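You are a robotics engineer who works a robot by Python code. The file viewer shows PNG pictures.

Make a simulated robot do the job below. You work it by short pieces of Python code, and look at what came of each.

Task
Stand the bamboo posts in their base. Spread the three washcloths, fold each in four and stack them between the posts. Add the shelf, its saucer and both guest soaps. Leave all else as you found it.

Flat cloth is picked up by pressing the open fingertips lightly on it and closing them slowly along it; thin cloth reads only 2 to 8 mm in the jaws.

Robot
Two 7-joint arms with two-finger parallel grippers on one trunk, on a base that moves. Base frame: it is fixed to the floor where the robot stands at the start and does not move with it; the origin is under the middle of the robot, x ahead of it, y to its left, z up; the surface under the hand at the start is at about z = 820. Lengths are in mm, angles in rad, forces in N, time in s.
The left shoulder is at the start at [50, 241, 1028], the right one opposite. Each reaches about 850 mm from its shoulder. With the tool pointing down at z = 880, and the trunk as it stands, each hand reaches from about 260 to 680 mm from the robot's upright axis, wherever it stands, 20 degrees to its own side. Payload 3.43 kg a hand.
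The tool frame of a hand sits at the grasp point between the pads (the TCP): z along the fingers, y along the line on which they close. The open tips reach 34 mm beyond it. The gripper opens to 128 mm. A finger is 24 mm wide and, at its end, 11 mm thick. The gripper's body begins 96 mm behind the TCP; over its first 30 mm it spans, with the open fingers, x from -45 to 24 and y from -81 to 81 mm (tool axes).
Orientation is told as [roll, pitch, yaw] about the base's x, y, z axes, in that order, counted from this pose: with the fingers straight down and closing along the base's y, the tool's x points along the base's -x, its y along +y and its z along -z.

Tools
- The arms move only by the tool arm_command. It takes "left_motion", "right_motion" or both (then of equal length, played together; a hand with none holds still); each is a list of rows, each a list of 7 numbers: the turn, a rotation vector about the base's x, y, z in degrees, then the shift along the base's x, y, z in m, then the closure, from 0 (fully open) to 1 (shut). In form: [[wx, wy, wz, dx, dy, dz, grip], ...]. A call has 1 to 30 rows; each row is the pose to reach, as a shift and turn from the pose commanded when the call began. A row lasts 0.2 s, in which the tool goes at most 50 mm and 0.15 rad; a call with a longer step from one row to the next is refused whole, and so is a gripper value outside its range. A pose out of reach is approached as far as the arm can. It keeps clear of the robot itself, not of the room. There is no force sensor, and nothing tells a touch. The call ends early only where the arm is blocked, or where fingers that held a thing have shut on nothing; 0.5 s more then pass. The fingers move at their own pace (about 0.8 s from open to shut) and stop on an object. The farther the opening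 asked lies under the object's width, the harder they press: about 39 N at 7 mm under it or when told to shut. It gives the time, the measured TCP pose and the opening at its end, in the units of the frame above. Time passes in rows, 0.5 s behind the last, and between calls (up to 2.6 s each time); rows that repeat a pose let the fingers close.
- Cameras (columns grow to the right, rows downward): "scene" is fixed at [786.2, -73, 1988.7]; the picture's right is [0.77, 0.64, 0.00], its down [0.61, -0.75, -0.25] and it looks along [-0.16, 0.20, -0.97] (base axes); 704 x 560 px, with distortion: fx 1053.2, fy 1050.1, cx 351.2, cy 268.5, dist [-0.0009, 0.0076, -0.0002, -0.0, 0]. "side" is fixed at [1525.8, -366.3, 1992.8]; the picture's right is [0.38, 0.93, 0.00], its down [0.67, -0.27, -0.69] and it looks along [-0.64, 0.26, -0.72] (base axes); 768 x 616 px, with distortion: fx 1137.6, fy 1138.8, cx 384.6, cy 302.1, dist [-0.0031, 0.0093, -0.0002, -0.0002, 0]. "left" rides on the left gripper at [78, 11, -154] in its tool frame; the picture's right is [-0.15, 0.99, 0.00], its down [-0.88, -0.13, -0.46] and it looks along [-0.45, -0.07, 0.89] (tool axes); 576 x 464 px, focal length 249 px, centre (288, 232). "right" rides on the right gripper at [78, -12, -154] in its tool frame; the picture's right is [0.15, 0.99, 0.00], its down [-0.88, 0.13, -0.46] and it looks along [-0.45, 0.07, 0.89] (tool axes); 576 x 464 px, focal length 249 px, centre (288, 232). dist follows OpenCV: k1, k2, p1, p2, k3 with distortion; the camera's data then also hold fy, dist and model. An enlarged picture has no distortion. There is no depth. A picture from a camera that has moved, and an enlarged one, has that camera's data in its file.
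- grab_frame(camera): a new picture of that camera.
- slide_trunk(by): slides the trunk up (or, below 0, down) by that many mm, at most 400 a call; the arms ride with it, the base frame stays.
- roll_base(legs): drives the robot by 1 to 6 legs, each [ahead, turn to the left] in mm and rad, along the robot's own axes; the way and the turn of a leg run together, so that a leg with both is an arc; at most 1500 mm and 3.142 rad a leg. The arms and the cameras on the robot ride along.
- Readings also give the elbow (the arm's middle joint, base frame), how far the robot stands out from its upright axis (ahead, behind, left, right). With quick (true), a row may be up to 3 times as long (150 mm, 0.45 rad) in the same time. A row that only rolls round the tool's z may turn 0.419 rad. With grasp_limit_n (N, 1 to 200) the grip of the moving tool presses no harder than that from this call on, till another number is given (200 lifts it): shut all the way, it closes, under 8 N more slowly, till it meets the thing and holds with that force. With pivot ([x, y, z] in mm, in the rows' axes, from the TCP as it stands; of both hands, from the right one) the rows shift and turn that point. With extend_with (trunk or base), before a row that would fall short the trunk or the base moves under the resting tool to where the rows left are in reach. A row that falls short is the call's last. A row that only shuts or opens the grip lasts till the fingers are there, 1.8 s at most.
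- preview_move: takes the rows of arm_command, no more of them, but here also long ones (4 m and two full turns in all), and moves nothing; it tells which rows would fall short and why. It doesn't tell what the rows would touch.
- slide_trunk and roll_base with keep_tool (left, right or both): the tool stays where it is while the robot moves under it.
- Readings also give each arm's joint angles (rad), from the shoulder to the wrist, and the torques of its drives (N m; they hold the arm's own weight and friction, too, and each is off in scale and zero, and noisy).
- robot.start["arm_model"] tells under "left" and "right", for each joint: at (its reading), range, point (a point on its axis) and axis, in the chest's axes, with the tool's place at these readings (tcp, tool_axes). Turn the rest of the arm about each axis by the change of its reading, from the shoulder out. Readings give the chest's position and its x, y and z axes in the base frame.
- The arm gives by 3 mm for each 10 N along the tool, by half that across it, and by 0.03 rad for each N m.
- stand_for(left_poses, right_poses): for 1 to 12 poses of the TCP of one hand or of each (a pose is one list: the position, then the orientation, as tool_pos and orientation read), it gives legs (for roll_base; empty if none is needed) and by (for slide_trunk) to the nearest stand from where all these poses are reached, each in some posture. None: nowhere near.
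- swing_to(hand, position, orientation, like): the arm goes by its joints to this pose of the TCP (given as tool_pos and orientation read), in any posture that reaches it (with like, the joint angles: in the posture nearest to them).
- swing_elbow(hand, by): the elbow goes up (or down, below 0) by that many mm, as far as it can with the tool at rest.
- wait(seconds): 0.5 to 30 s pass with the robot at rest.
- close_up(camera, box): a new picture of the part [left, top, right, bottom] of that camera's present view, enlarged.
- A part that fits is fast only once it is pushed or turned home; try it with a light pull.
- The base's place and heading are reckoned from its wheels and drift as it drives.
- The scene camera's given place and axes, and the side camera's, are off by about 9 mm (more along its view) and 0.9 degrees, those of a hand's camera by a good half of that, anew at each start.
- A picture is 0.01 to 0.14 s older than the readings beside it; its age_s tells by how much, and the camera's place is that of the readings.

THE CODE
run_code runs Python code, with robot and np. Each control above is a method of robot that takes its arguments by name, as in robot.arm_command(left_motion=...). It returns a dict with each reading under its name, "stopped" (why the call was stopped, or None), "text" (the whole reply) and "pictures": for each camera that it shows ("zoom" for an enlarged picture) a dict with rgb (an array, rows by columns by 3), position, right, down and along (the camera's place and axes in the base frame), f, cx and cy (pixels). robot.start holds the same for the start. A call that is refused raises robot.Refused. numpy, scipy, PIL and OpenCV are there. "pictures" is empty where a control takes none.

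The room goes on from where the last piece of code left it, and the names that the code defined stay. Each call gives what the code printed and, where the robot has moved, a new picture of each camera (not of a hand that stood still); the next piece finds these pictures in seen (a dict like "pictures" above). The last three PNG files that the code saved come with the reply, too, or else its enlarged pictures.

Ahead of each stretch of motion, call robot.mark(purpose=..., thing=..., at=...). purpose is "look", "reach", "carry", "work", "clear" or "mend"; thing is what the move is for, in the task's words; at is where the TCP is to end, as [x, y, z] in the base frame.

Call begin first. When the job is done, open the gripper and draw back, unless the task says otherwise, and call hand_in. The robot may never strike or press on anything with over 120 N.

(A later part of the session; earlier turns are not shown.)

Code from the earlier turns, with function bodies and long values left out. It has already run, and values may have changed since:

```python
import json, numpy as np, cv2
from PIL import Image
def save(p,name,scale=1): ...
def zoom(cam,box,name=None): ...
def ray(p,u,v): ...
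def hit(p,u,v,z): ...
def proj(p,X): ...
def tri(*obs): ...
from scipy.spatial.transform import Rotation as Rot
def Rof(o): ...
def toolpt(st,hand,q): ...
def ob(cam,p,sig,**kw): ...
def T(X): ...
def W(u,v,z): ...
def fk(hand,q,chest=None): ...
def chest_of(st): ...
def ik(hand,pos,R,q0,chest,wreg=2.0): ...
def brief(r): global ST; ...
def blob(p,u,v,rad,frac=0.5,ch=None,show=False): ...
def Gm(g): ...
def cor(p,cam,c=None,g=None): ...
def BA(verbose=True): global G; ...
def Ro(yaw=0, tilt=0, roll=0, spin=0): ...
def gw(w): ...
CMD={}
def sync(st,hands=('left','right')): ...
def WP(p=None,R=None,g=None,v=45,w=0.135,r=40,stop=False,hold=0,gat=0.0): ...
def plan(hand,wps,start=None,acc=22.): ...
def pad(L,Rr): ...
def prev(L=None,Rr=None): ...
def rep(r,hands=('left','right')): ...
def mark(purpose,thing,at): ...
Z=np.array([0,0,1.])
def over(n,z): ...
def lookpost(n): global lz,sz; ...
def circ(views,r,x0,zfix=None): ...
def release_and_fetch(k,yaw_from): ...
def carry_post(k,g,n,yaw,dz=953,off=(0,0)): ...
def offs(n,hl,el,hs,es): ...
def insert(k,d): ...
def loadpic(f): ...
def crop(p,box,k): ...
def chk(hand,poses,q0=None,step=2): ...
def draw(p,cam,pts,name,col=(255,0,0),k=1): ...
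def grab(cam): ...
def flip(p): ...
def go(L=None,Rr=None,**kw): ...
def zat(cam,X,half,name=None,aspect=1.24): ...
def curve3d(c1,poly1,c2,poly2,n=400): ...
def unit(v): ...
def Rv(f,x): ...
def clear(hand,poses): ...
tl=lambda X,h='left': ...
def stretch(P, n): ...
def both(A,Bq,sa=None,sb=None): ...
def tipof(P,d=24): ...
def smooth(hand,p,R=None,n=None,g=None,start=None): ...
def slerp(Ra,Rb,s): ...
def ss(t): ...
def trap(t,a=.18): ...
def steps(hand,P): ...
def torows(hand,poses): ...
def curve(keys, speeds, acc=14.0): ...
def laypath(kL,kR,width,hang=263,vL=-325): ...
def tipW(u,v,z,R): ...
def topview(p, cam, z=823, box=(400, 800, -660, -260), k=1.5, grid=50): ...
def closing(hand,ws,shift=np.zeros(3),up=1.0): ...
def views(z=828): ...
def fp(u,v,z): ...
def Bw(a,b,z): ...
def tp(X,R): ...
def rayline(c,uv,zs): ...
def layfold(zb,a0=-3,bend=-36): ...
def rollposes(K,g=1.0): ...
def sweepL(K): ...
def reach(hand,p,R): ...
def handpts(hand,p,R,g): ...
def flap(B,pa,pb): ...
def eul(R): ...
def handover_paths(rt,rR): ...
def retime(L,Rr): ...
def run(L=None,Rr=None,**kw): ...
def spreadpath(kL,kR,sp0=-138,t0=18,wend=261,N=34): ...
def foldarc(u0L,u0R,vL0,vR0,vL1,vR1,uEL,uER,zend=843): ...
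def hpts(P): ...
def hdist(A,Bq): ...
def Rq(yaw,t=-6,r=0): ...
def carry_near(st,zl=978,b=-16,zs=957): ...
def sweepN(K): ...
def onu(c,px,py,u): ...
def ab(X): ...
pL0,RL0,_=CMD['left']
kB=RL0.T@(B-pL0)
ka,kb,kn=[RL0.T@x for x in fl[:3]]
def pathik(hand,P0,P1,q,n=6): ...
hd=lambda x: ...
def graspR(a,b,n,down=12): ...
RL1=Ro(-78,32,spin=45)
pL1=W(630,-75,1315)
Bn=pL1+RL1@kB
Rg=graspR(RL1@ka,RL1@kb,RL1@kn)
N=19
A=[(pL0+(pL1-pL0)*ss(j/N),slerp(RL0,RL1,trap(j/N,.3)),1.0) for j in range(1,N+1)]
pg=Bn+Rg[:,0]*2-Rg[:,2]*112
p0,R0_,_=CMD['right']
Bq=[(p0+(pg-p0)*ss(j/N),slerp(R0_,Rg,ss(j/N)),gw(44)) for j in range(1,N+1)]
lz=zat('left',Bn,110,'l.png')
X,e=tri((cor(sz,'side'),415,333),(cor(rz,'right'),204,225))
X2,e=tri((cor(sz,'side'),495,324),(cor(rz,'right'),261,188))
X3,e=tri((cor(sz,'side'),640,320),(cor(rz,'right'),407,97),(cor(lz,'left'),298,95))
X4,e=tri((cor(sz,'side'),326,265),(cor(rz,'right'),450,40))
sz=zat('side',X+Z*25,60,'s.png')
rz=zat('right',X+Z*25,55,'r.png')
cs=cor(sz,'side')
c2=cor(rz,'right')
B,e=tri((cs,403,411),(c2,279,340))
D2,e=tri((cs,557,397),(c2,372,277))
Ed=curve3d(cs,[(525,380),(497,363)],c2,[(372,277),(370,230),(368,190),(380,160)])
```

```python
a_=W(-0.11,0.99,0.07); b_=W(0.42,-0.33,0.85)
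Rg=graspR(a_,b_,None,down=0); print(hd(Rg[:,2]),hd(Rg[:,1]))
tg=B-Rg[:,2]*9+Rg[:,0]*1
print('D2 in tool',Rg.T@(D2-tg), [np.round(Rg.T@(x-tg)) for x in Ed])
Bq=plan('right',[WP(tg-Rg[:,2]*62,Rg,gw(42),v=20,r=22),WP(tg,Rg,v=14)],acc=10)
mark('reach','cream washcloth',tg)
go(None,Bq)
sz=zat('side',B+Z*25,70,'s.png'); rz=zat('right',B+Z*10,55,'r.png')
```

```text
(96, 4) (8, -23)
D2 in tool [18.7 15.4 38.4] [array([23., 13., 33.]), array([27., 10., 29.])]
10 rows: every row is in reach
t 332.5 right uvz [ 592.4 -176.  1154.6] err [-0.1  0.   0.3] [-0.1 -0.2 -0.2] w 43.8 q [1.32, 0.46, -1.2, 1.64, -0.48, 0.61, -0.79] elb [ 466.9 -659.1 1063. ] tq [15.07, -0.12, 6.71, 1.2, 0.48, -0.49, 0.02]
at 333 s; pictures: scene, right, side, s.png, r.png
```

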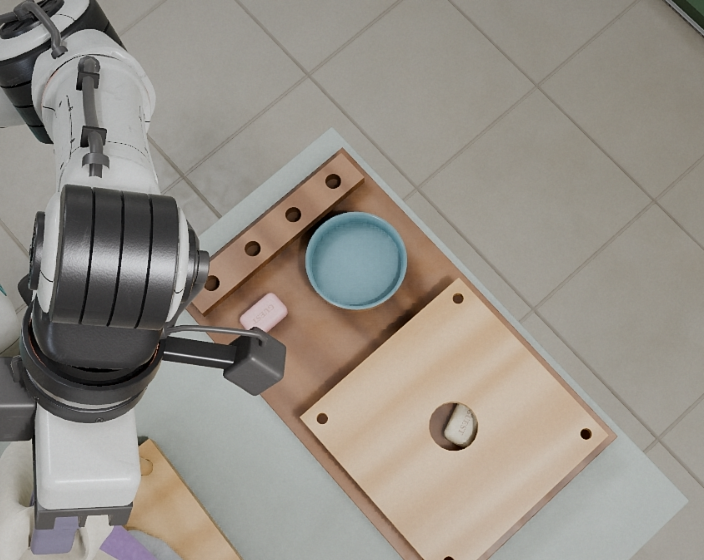

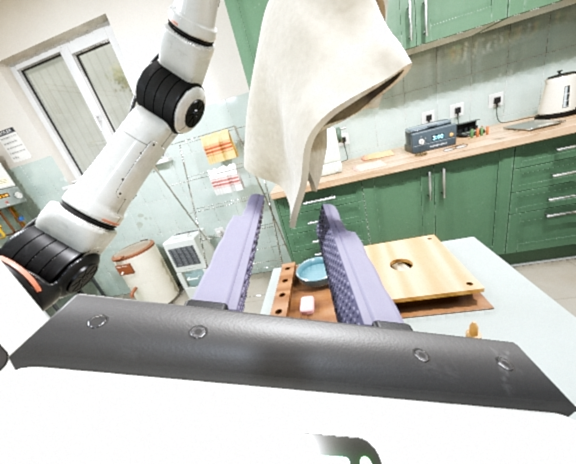

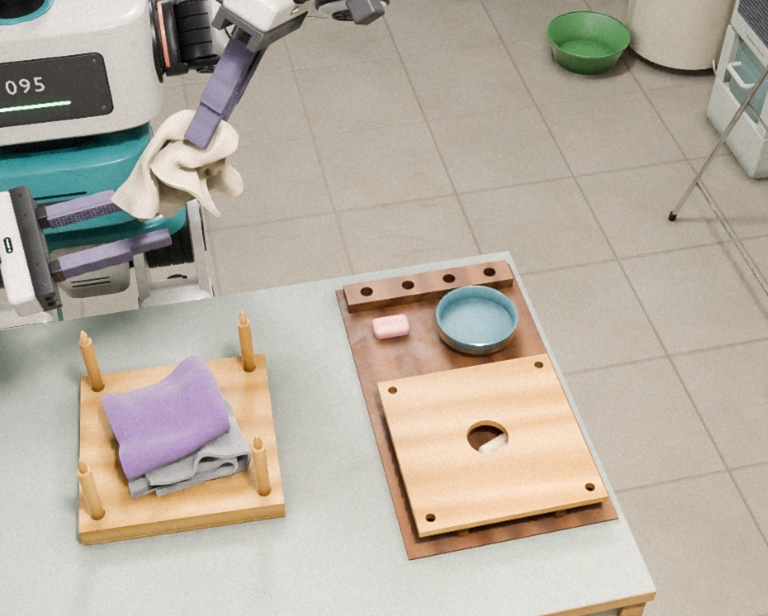

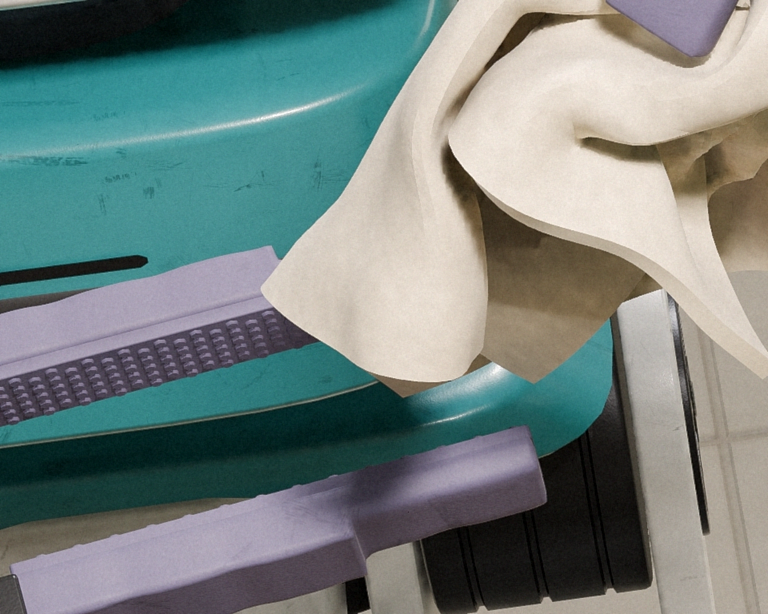

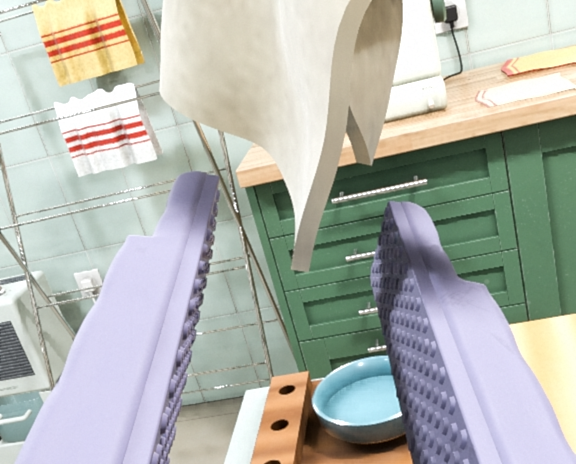

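```python
X,e=tri((cor(sz,'side'),402,397),(cor(rz,'right'),300,269)); print(T(X),e,tl(X,'right'))
X2,e=tri((cor(sz,'side'),535,382),(cor(rz,'right'),366,165)); print(T(X2),e,tl(X2,'right'))
kR=tl(X,'right'); kR[1]=0
assert -6<kR[0]<5 and kR[2]<15
run(None,[(CMD['right'][0],CMD['right'][1],1.0)],grasp_limit_n=25)
rz=zat('right',B+Z*10,55,'r.png')
```

```text
[ 591.9 -167.2 1153.9] [0.9, 0.9] [-0.8  0.7  8.8]
[ 610.  -136.2 1167.7] [0.3, 0.3] [18.5 15.7 38.5]
t 335.3 right uvz [ 592.8 -175.9 1154.7] err [0.2 0.2 0.4] [-0.1 -0.2 -0.2] w 2.8 q [1.32, 0.46, -1.2, 1.64, -0.48, 0.61, -0.79] elb [ 466.8 -658.1 1063. ] tq [14.37, 0.39, 7.29, 1.57, 0.65, -0.35, -0.01]
at 335 s; pictures: scene, right, side, r.png
```

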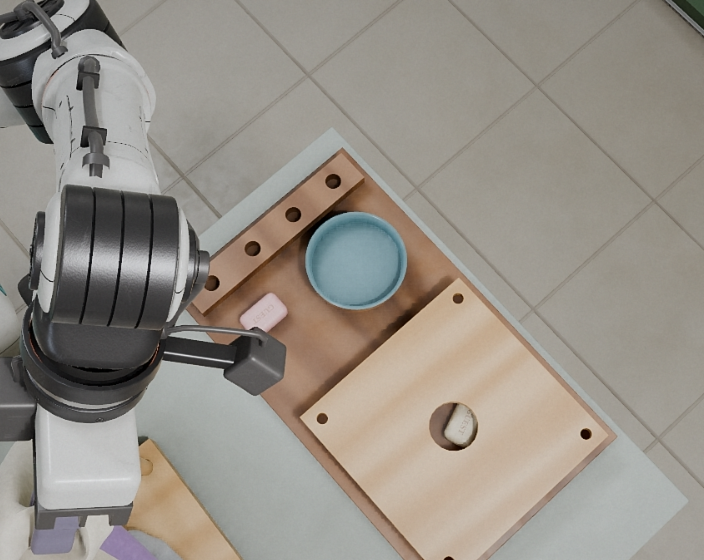

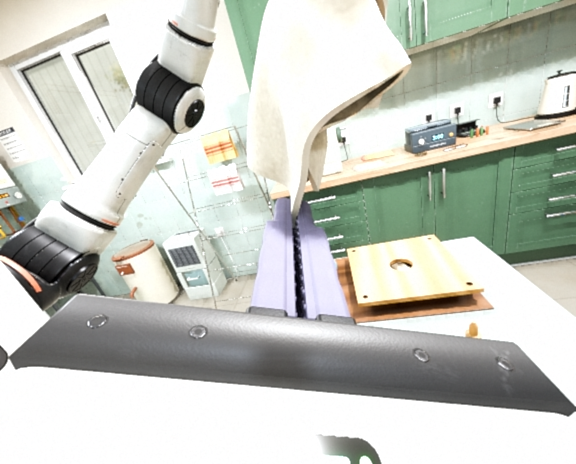

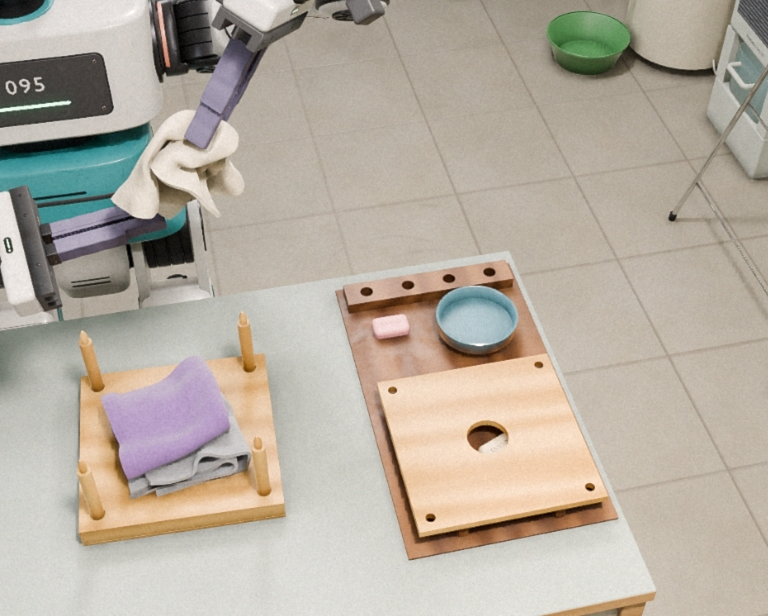

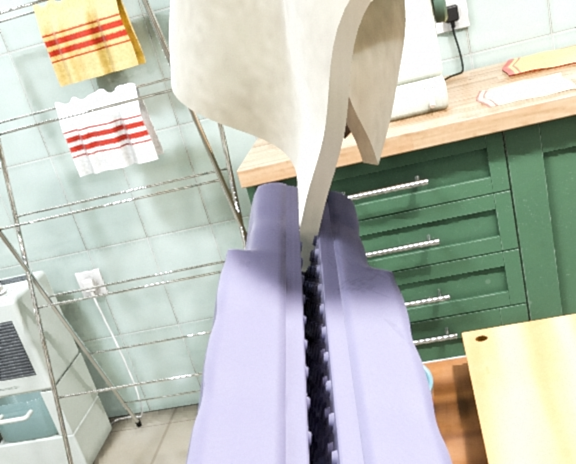

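```python
pL0,RL0,_=CMD['left']; pR0,RR0,_=CMD['right']
t0=pL0+RL0[:,2]*34; b0=pR0+RR0@kR; d0=b0-t0
RL2=Ro(-78,52,spin=20); t1=W(662,-168,1262); RR2=Ro(18,48,spin=135); b1=W(632,-290,1330); d1=b1-t1
ax=np.cross(d0,d1); ang=np.arctan2(np.linalg.norm(ax),d0@d1); ax=unit(ax); N=17; A=[];Bq=[]
for j in range(1,N+1):
    s=trap(j/N,.28); R=slerp(RL0,RL2,s); t=t0+(t1-t0)*s; A.append((t-R[:,2]*34,R,1.0))
    d=Rot.from_rotvec(ax*ang*s).apply(unit(d0))*(np.linalg.norm(d0)+(np.linalg.norm(d1)-np.linalg.norm(d0))*min(1,2*s))
    R2=slerp(RR0,RR2,s); Bq.append((t+d-R2@kR,R2,1.0))
print(np.linalg.norm(d0),np.linalg.norm(d1),hdist(A,Bq)); qL=chk('left',A); qR=chk('right',Bq)
e=A[-1]; RLS=Ro(-68,76,spin=0)
A2=plan('left',[WP(g=gw(64),hold=2),WP(e[0]-e[1][:,2]*55+W(0,25,0),r=40,v=20),WP(W(615,-75,1190),Ro(-70,66,spin=8),gw(40),r=60,v=16,gat=.5),WP(W(610,-135,1112),RLS,v=12)],start=e,acc=8)
a0=Bq[-1][0]; a1=W(612,-335,1328); N=26; B2=[Bq[-1]]*2
for j in range(1,N+1):
    s=trap(j/N,.25); B2.append((a0+(a1-a0)*ss(j/N*1.6),Ro(18+2*s,48-28*ss(j/N*2.2),spin=135+160*s),1.0))
print(len(A2),len(B2),hdist(A2,B2)); chk('left',A2,qL); chk('right',B2,qR); clear('left',A2)
A2,B2=pad(A2,B2); pv=prev(A+A2,Bq+B2)
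```

```text
157.48552920659296 142.8565714274286 [130, 130, 129, 129, 127, 124, 120, 116, 112, 110, 107, 105, 102, 101, 101, 100, 100]
left ik worst 0.0 q [2.13, 0.78, -1.46, 1.21, 2.42, -1.48, -0.99] elbow [ 399.3  150.3 1253.5]
right ik worst 0.0 q [2.67, 0.27, -1.8, 1.4, -1.15, 1.26, 0.05] elbow [ 330.8 -599.1 1395.9]
23 28 [100, 100, 100, 108, 121, 138, 156, 163, 167, 173, 180, 188, 196, 205, 213, 221, 228, 235, 242, 248, 243, 238, 235, 233, 231, 230, 229, 229]
left ik worst 0.0 q [1.73, 1.39, -1.6, 2.05, 2.62, -0.61, -1.01] elbow [ 279.6  249.4 1138.4]
right ik worst 0.0 q [2.71, 0.03, -2.18, 0.85, -0.53, 1.69, 2.33] elbow [ 331.4 -527.4 1403.6]
left post clearance 124 lowest body z 1054
45 rows: every row is in reach
at 335 s; pictures: scene, side
```

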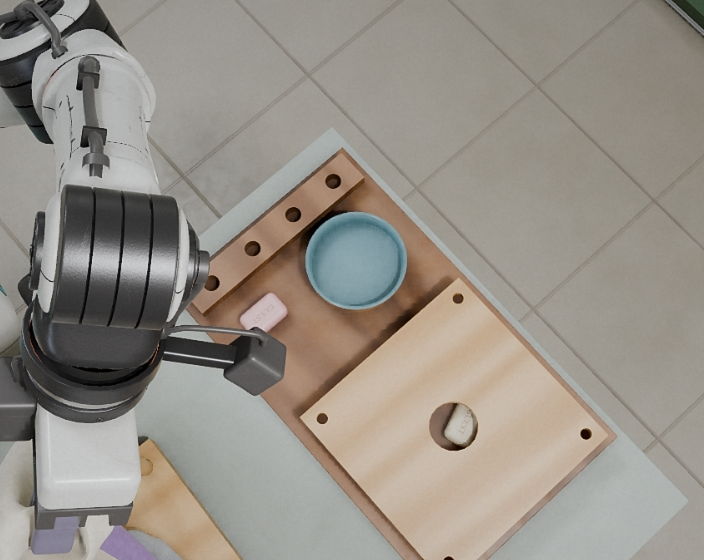

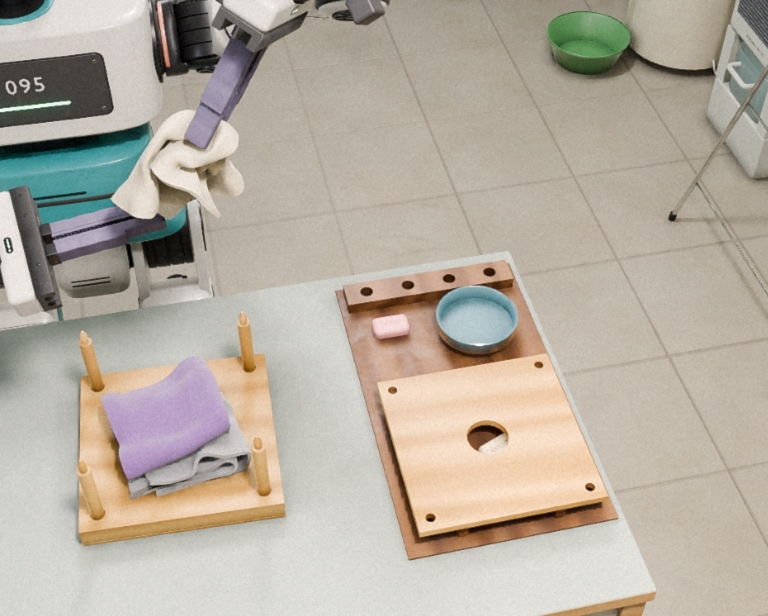

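```python
mark('work','cream washcloth',Bq[-1][0])
run(A,Bq,quiet=True)
mark('work','cream washcloth',B2[-1][0])
run(A2,B2)
Xm=W(620,-320,1170)
sz=zat('side',Xm,190,'s.png'); lz=zat('left',W(620,-320,1120),170,'l.png'); rz=zat('right',Xm,130,'r.png')
```

```text
t 346.1 left uvz [ 610.  -134.7 1111.8] err [ 0.   0.3 -0.2] [ 0.2 -0.1  0.1] w 40.0 q [1.71, 1.39, -1.58, 2.05, 2.61, -0.61, -1.0] elb [ 279.8  249.7 1139. ] tq [7.52, -1.2, 6.26, -0.16, 0.5, 0.44, 0.01]
t 346.1 right uvz [ 611.6 -334.6 1328. ] err [-0.4  0.4  0. ] [ 0.   0.  -0.2] w 2.8 q [2.68, 0.04, -2.12, 0.86, -0.59, 1.7, 2.36] elb [ 335.9 -531.3 1402. ] tq [11.06, 3.31, 1.87, -4.68, -0.23, -0.38, 0.02]
at 349 s; pictures: scene, right, left, side, s.png, l.png, r.png
```

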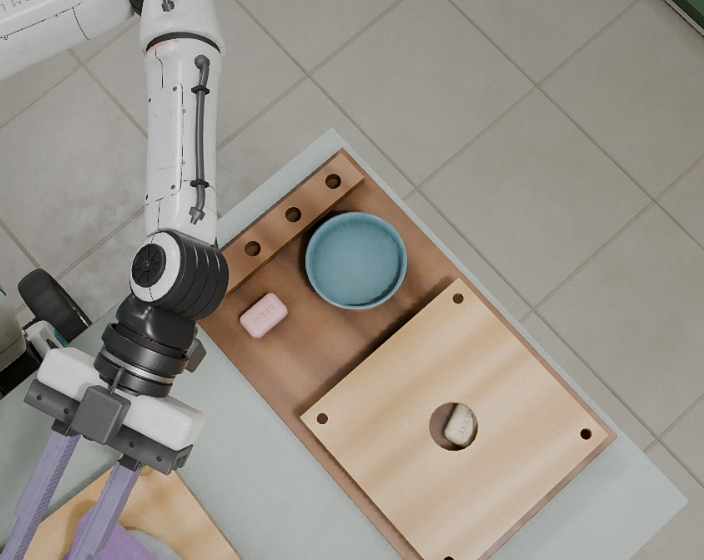

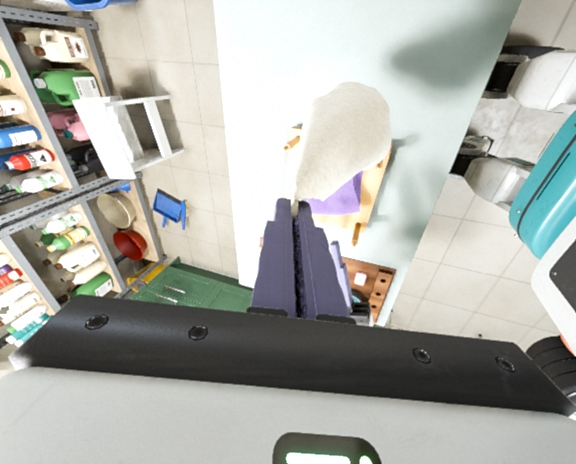

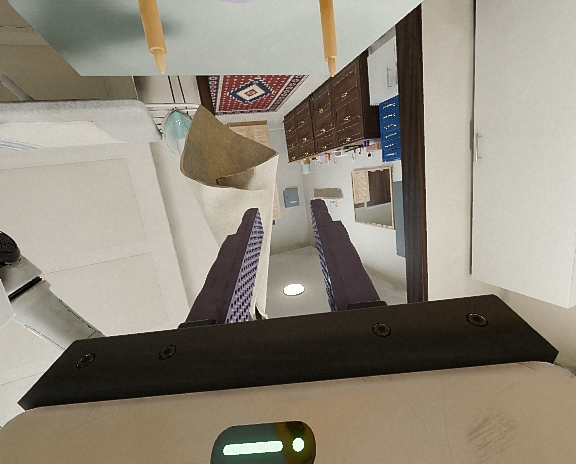

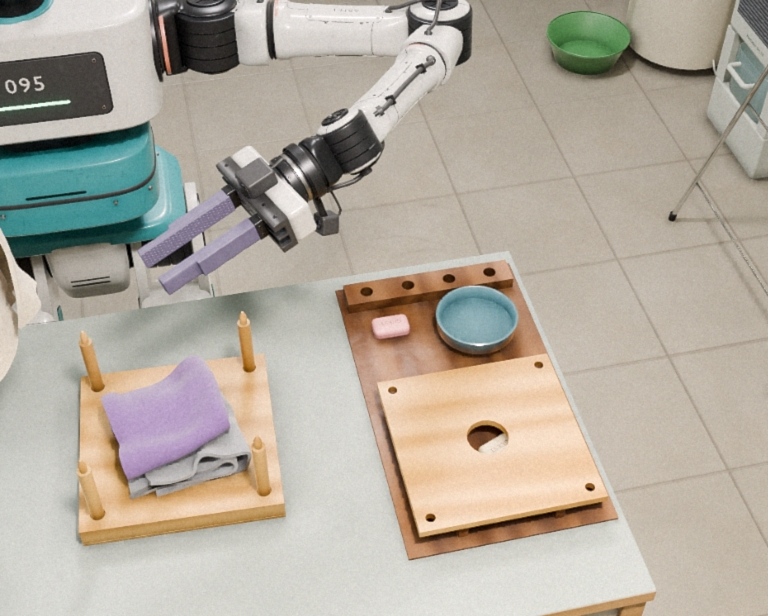

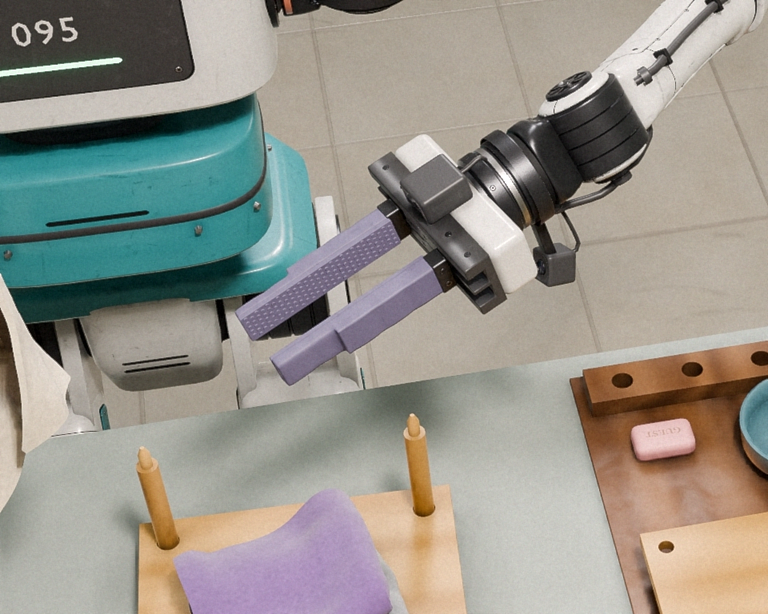

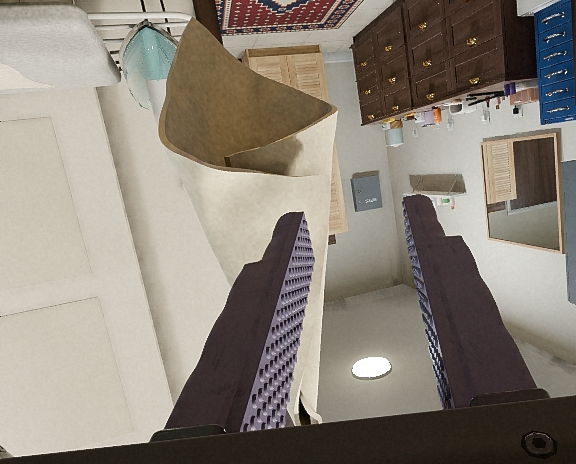

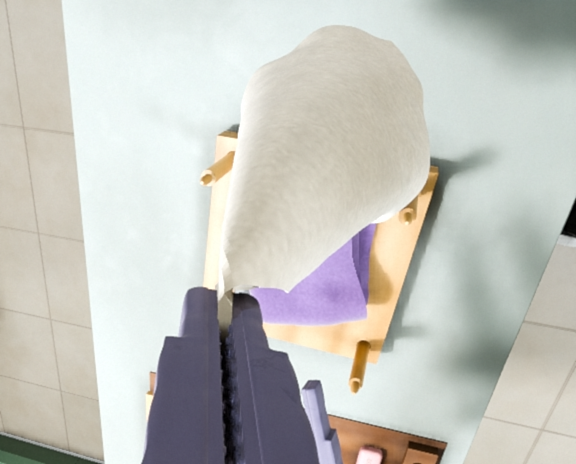

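```python
lz=zoom('left',[165,90,315,290]); Image.fromarray(lz['rgb'][::-1,::-1].astype(np.uint8)).resize((lz['rgb'].shape[1]*2,lz['rgb'].shape[0]*2),Image.BICUBIC).save('l.png'); print(lz['rgb'].shape)
sz=zoom('side',[0,200,160,400],'s.png'); rz=zoom('right',[270,70,420,220],'r.png')
```

```text
(464, 576, 3)
at 353 s; pictures: l.png, s.png, r.png
```

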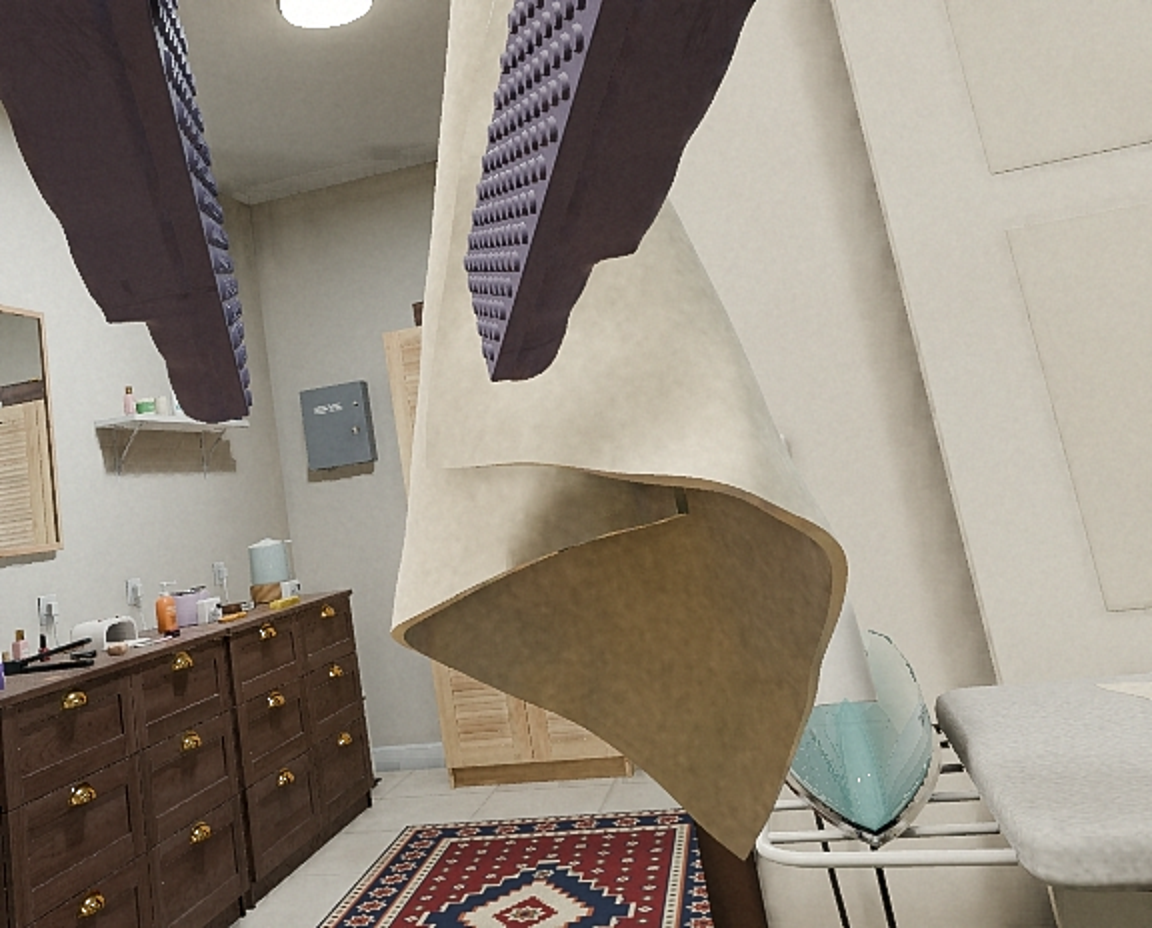

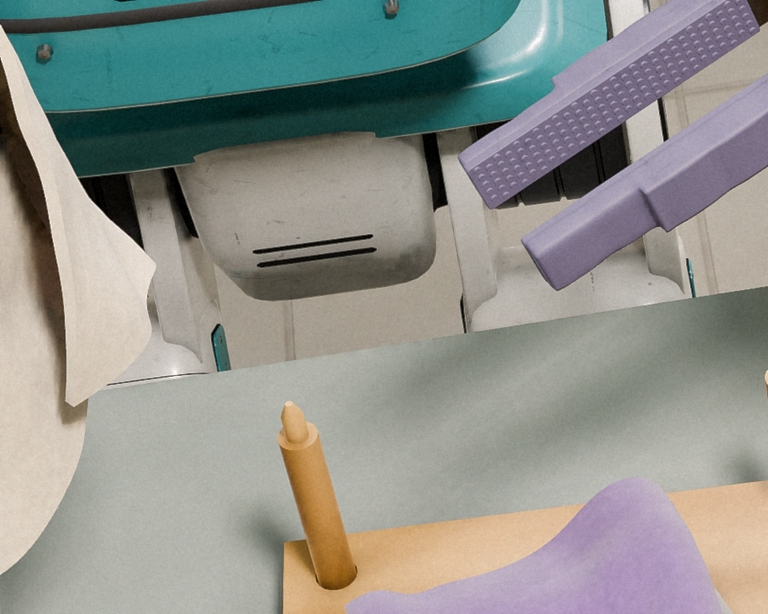

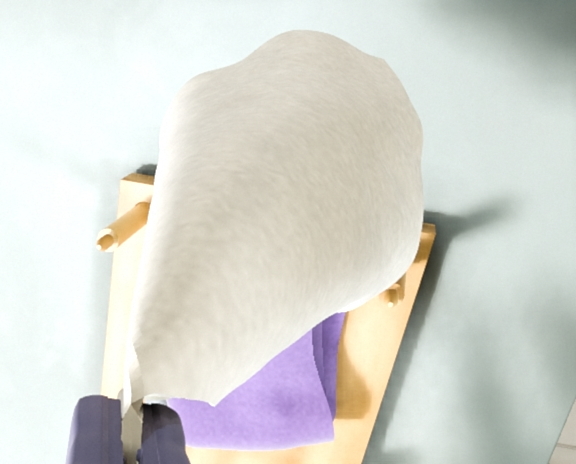

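```python
lz=zoom('left',[165,90,315,290]); Image.fromarray(lz['rgb'][::-1,::-1].astype(np.uint8)).resize((1152,928),Image.BICUBIC).save('l.png')
sz=zoom('side',[0,200,160,400],'s.png')
def unf(x,y): return (576-x/2,464-y/2)
X,e=tri((cor(sz,'side'),73,405),(cor(lz,'left'),*unf(440,468))); print(T(X),e)
```

```text
[ 655.4 -321.  1082. ] [2.1, 2.1]
at 353 s; pictures: l.png, s.png
```

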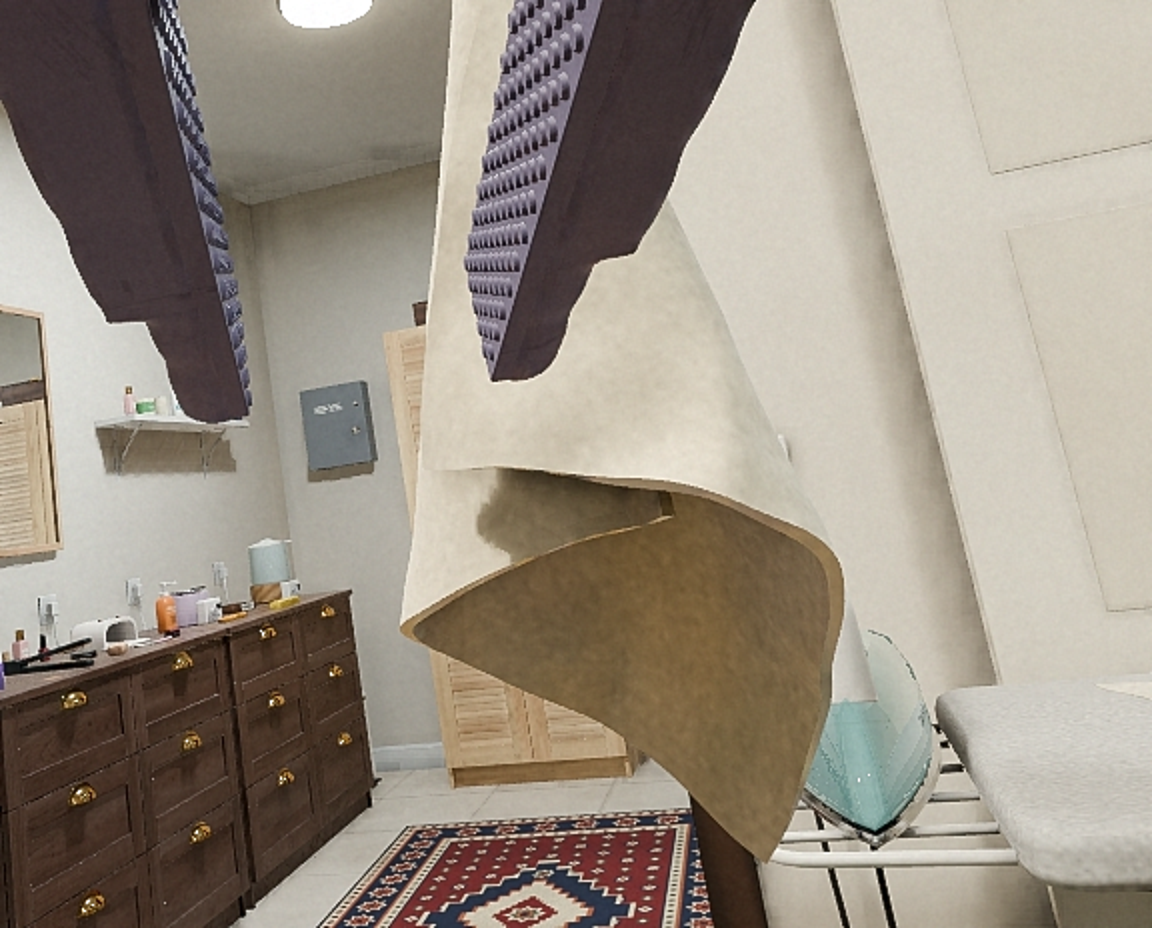

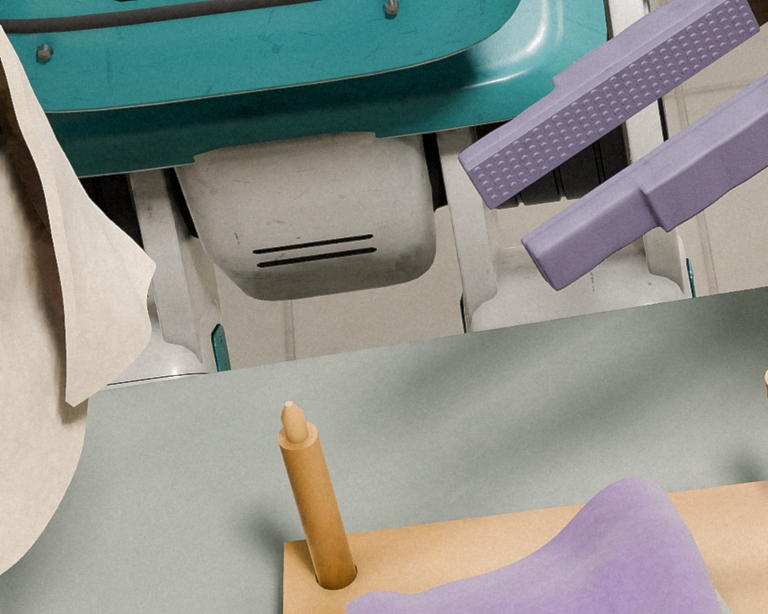

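```python
pR0,RR0,_=CMD['right']; a1=W(650,-305,1345); N=22; Bq=[]
for j in range(1,N+1):
    s=trap(j/N,.35); Bq.append((pR0+(a1-pR0)*ss(j/N),Ro(20+48*s,20+6*s,spin=295-67*s),1.0))
print([int(reach('right',p,R)) for p,R,_ in Bq[::4]]); chk('right',Bq)
mark('mend','cream washcloth',a1)
go(None,Bq)
Xm=W(640,-280,1110)
def flipsave(p,name,k=2): Image.fromarray(p['rgb'][::-1,::-1].astype(np.uint8)).resize((576*k,464*k),Image.BICUBIC).save(name)
robot.wait(seconds=1.0)
sz=zat('side',Xm,110,'s.png'); lz=zat('left',Xm,100); flipsave(lz,'l.png'); rz=zat('right',Xm,130,'r.png')
```

```text
[571, 574, 580, 592, 606, 614]
right ik worst 3.2 q [2.38, -0.16, -1.81, 0.13, -0.7, 1.96, 0.22] elbow [ 402.5 -466.2 1345. ]
22 rows: right hand would fall short: row 20, 21, 22 (row 20: joint 4, 6 at its end (1 is at the shoulder); short by 3.0 mm and 0.052 rad; the last pose is in reach with the trunk moved by 100.0 mm; with extend_with the robot looks for a place from which the rows are in reach)
Traceback (most recent call last):
  File "code155", line 6, in <module>
    go(None,Bq)
    ~~^^^^^^^^^
  File "code36", line 4, in go
    assert 'every row' in pv['text'], 'preview'
           ^^^^^^^^^^^^^^^^^^^^^^^^^
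AssertionError: preview
at 353 s; pictures: scene, side
```

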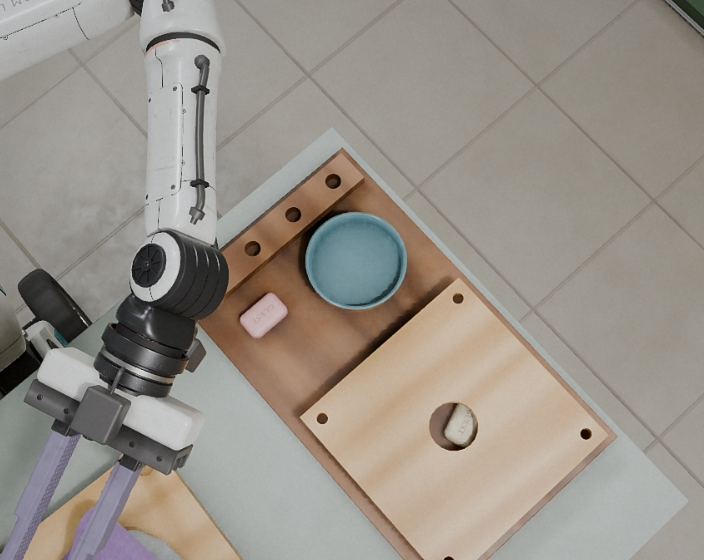

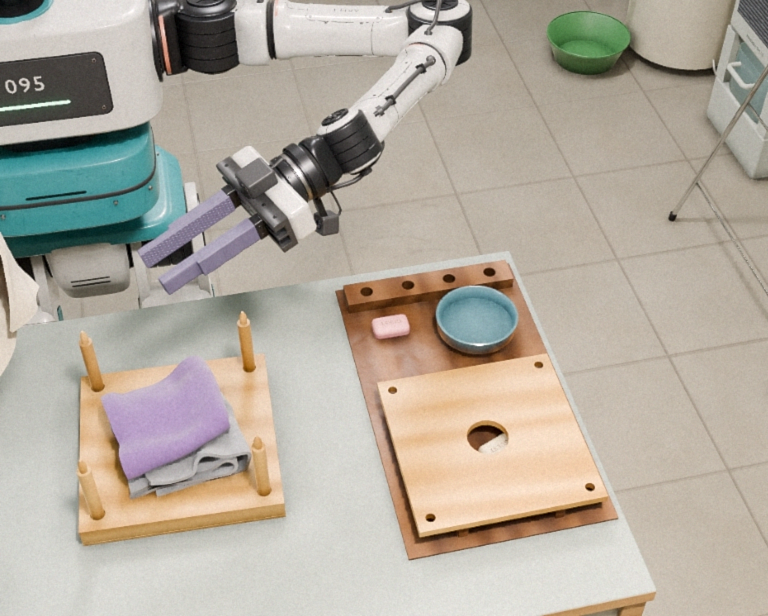

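```python
a1=W(615,-308,1334); N=22; Bq=[]
for j in range(1,N+1):
    s=trap(j/N,.35); Bq.append((pR0+(a1-pR0)*ss(j/N),Ro(20+38*s,20+8*s,spin=295-77*s),1.0))
print([int(reach('right',p,R)) for p,R,_ in Bq[::4]]); chk('right',Bq)
mark('mend','cream washcloth',a1)
go(None,Bq)
Xm=W(620,-280,1110)
def flipsave(p,name,k=2): Image.fromarray(p['rgb'][::-1,::-1].astype(np.uint8)).resize((576*k,464*k),Image.BICUBIC).save(name)
sz=zat('side',Xm,110,'s.png'); lz=zat('left',Xm,100); flipsave(lz,'l.png'); rz=zat('right',Xm,130,'r.png')
```

```text
[571, 569, 566, 564, 566, 567]
right ik worst 0.0 q [2.48, 0.19, -1.71, 0.89, -0.76, 1.65, 0.51] elbow [ 380.2 -574.6 1370.2]
22 rows: every row is in reach
t 358.0 right uvz [ 614.8 -308.4 1334.5] err [-0.2 -0.4  0.5] [ 0.1  0.2 -0.1] w 2.8 q [2.46, 0.19, -1.67, 0.88, -0.79, 1.67, 0.53] elb [ 384.3 -574.1 1367. ] tq [11.68, 2.81, 4.19, -2.95, 0.07, -0.65, -0.01]
at 359 s; pictures: scene, right, side, s.png, l.png, r.png
```

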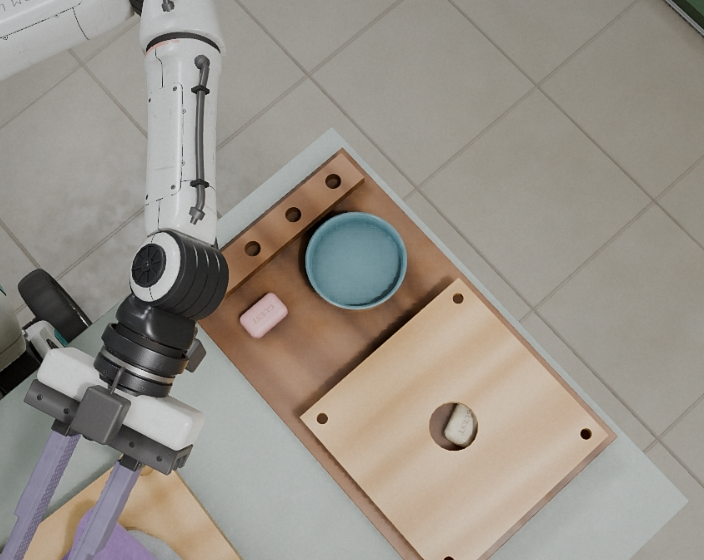

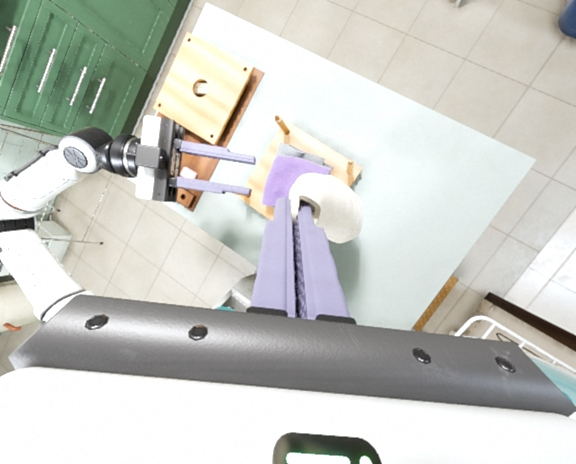

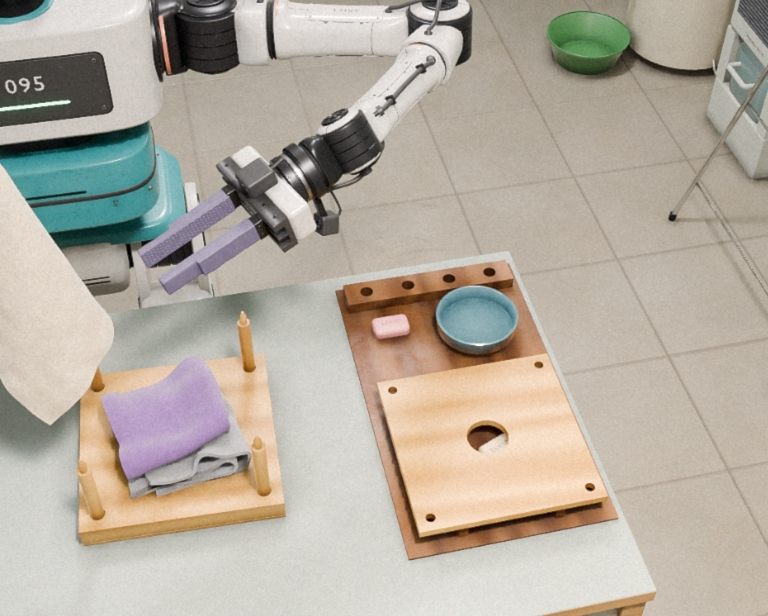

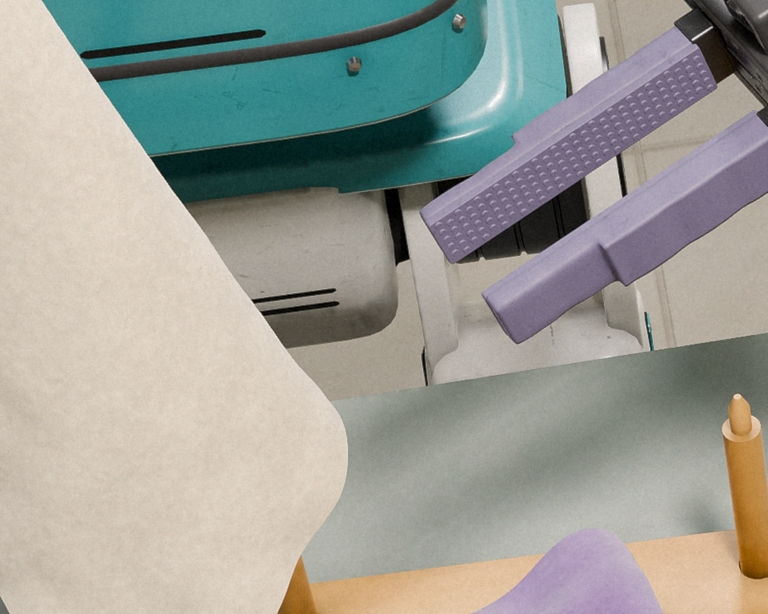

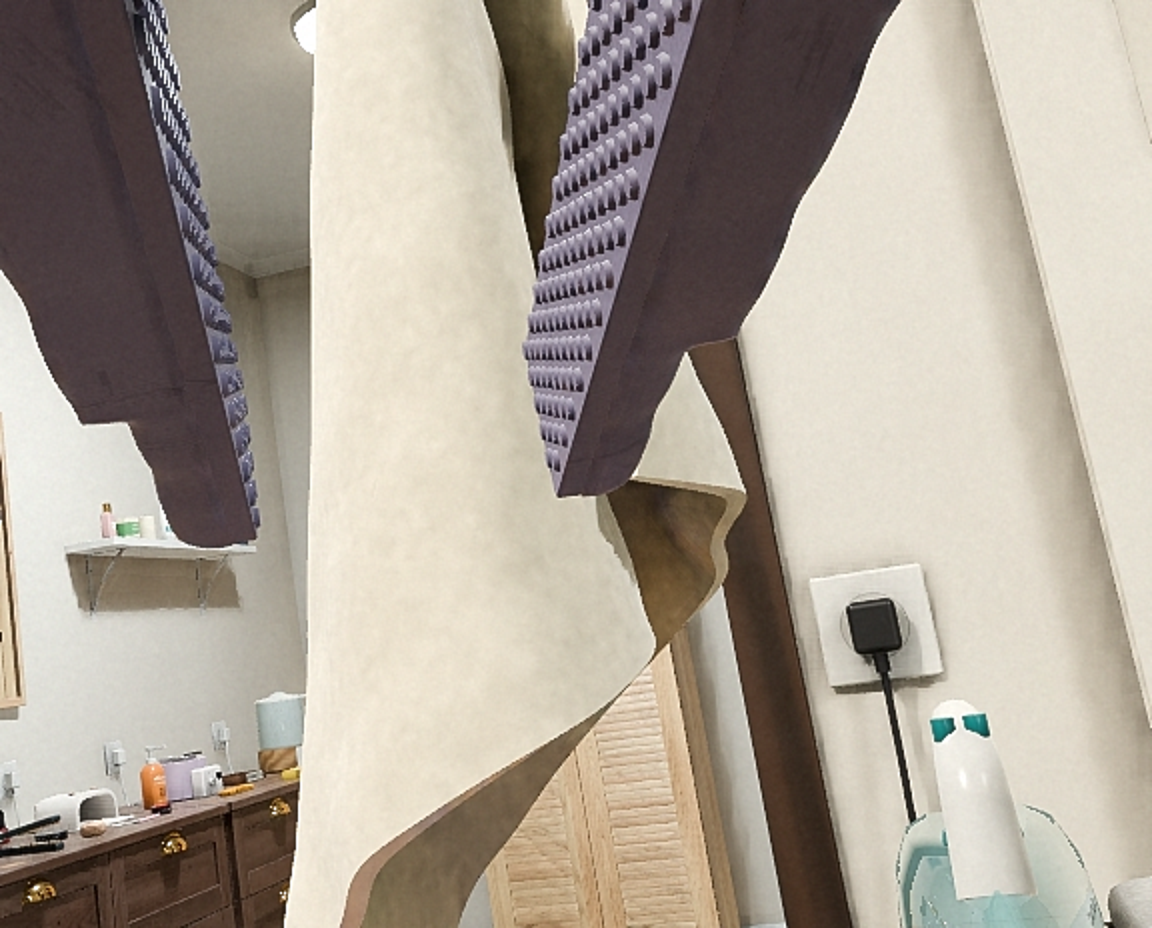

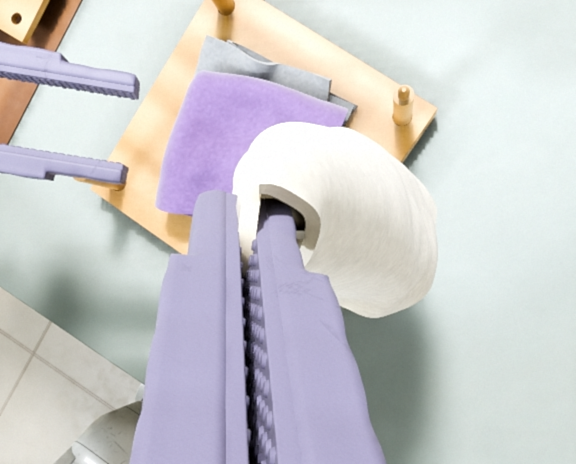

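```python
lz=zat('left',W(600,-280,1150),150); flipsave(lz,'l.png'); rz=zat('right',W(600,-280,1090),90,'r.png'); sz=zoom('side',[0,120,260,440],'s.png')
cl=cor(lz,'left'); print(T(cl['position']))
for X in (W(600,-267,1090),W(580,-267,1090),W(600,-267,1200)): q=proj(cl,X); print(T(X),(576-q[0])*2,(464-q[1])*2,proj(cor(rz,'right'),X))
```

```text
[ 558.3   23.9 1073.2]
[ 600. -267. 1090.] 602.4555012462831 644.8143924911749 [261.6 215.6]
[ 580. -267. 1090.] 670.5464281994879 633.7446251829986 [235.6 259. ]
[ 600. -267. 1200.] 540.6314593818474 304.55649315693984 [190.1 215. ]
at 359 s; pictures: l.png, r.png, s.png
```

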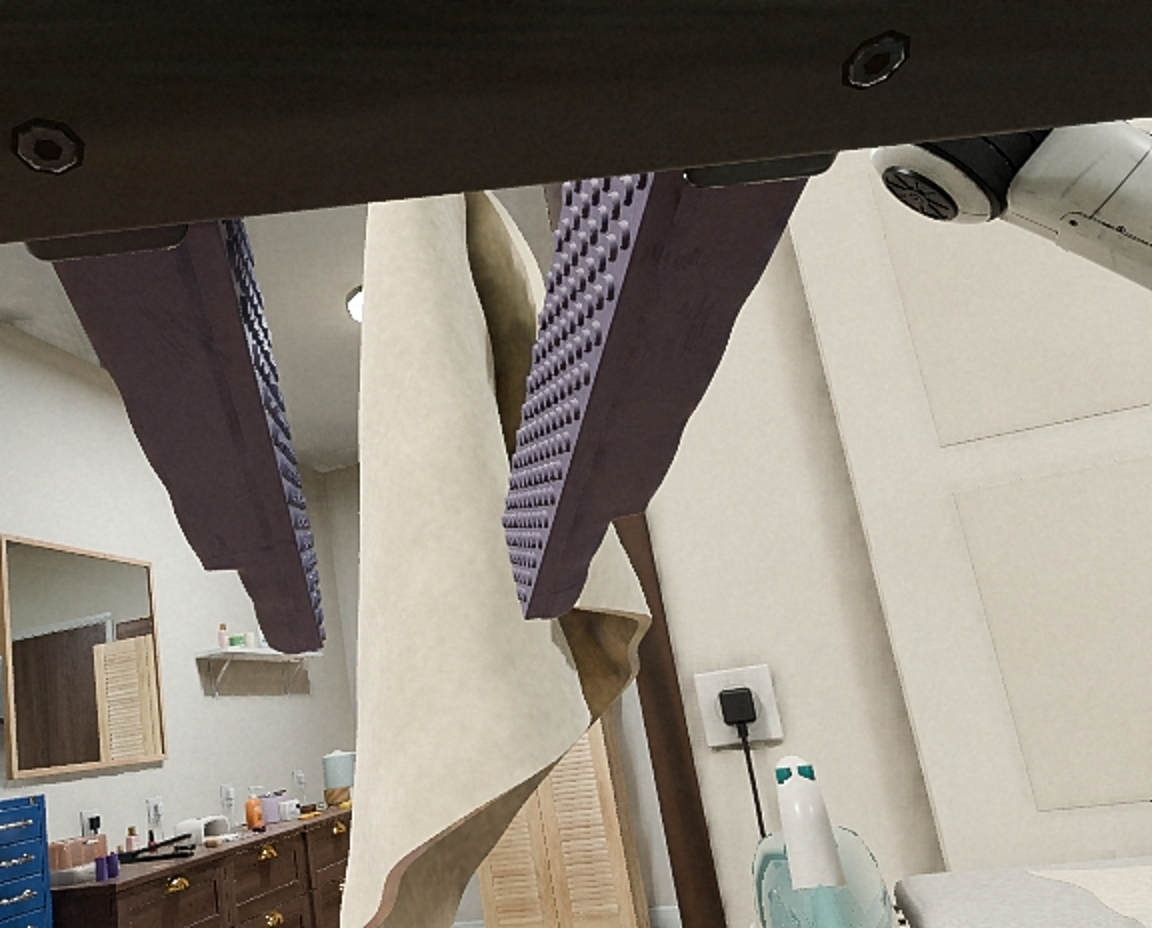

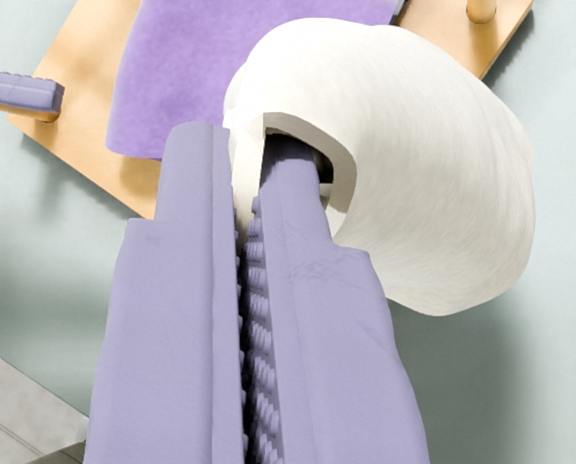

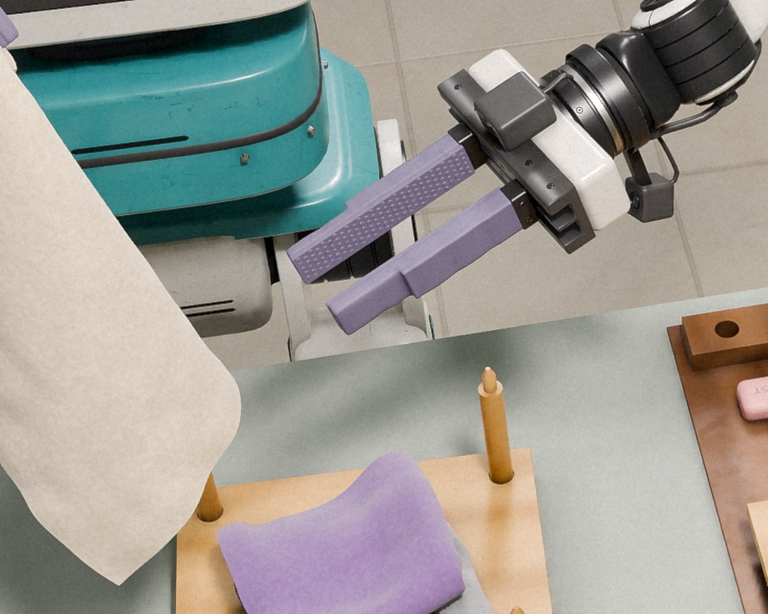

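```python
pR0,RR0,_=CMD['right']; a1=W(655,-325,1348); N=20; Bq=[]
for j in range(1,N+1):
    s=trap(j/N,.3); Bq.append((pR0+(a1-pR0)*ss(j/N),Ro(58-30*s,28+60*ss(max(0,(j/N-.15)/.85)),spin=218-115*s),1.0))
print([int(reach('right',p,R)) for p,R,_ in Bq[::4]]); chk('right',Bq); print(min(hdist([CMD['left']],Bq)))
mark('mend','cream washcloth',a1)
go(None,Bq)
Xm=W(660,-300,1130)
sz=zoom('side',[0,100,280,450],'s.png'); lz=zat('left',Xm,170); flipsave(lz,'l.png'); rz=zat('right',a1+CMD['right'][1][:,2]*34,110,'r.png')
```

```text
[568, 561, 507, 428, 369]
right ik worst 0.0 q [2.39, 0.7, -1.67, 2.03, -2.25, 0.84, 0.05] elbow [ 359.6 -719.7 1309.2]
226
20 rows: every row is in reach
t 363.5 right uvz [ 654.5 -324.7 1348.6] err [-0.5  0.3  0.6] [ 0.  -0.1 -0.2] w 2.8 q [2.48, 0.68, -1.77, 2.02, -2.24, 0.8, 0.1] elb [ 345.4 -716.1 1324. ] tq [10.26, -0.2, 5.19, -5.33, -1.06, -0.07, 0.05]
at 364 s; pictures: scene, right, side, s.png, l.png, r.png
```

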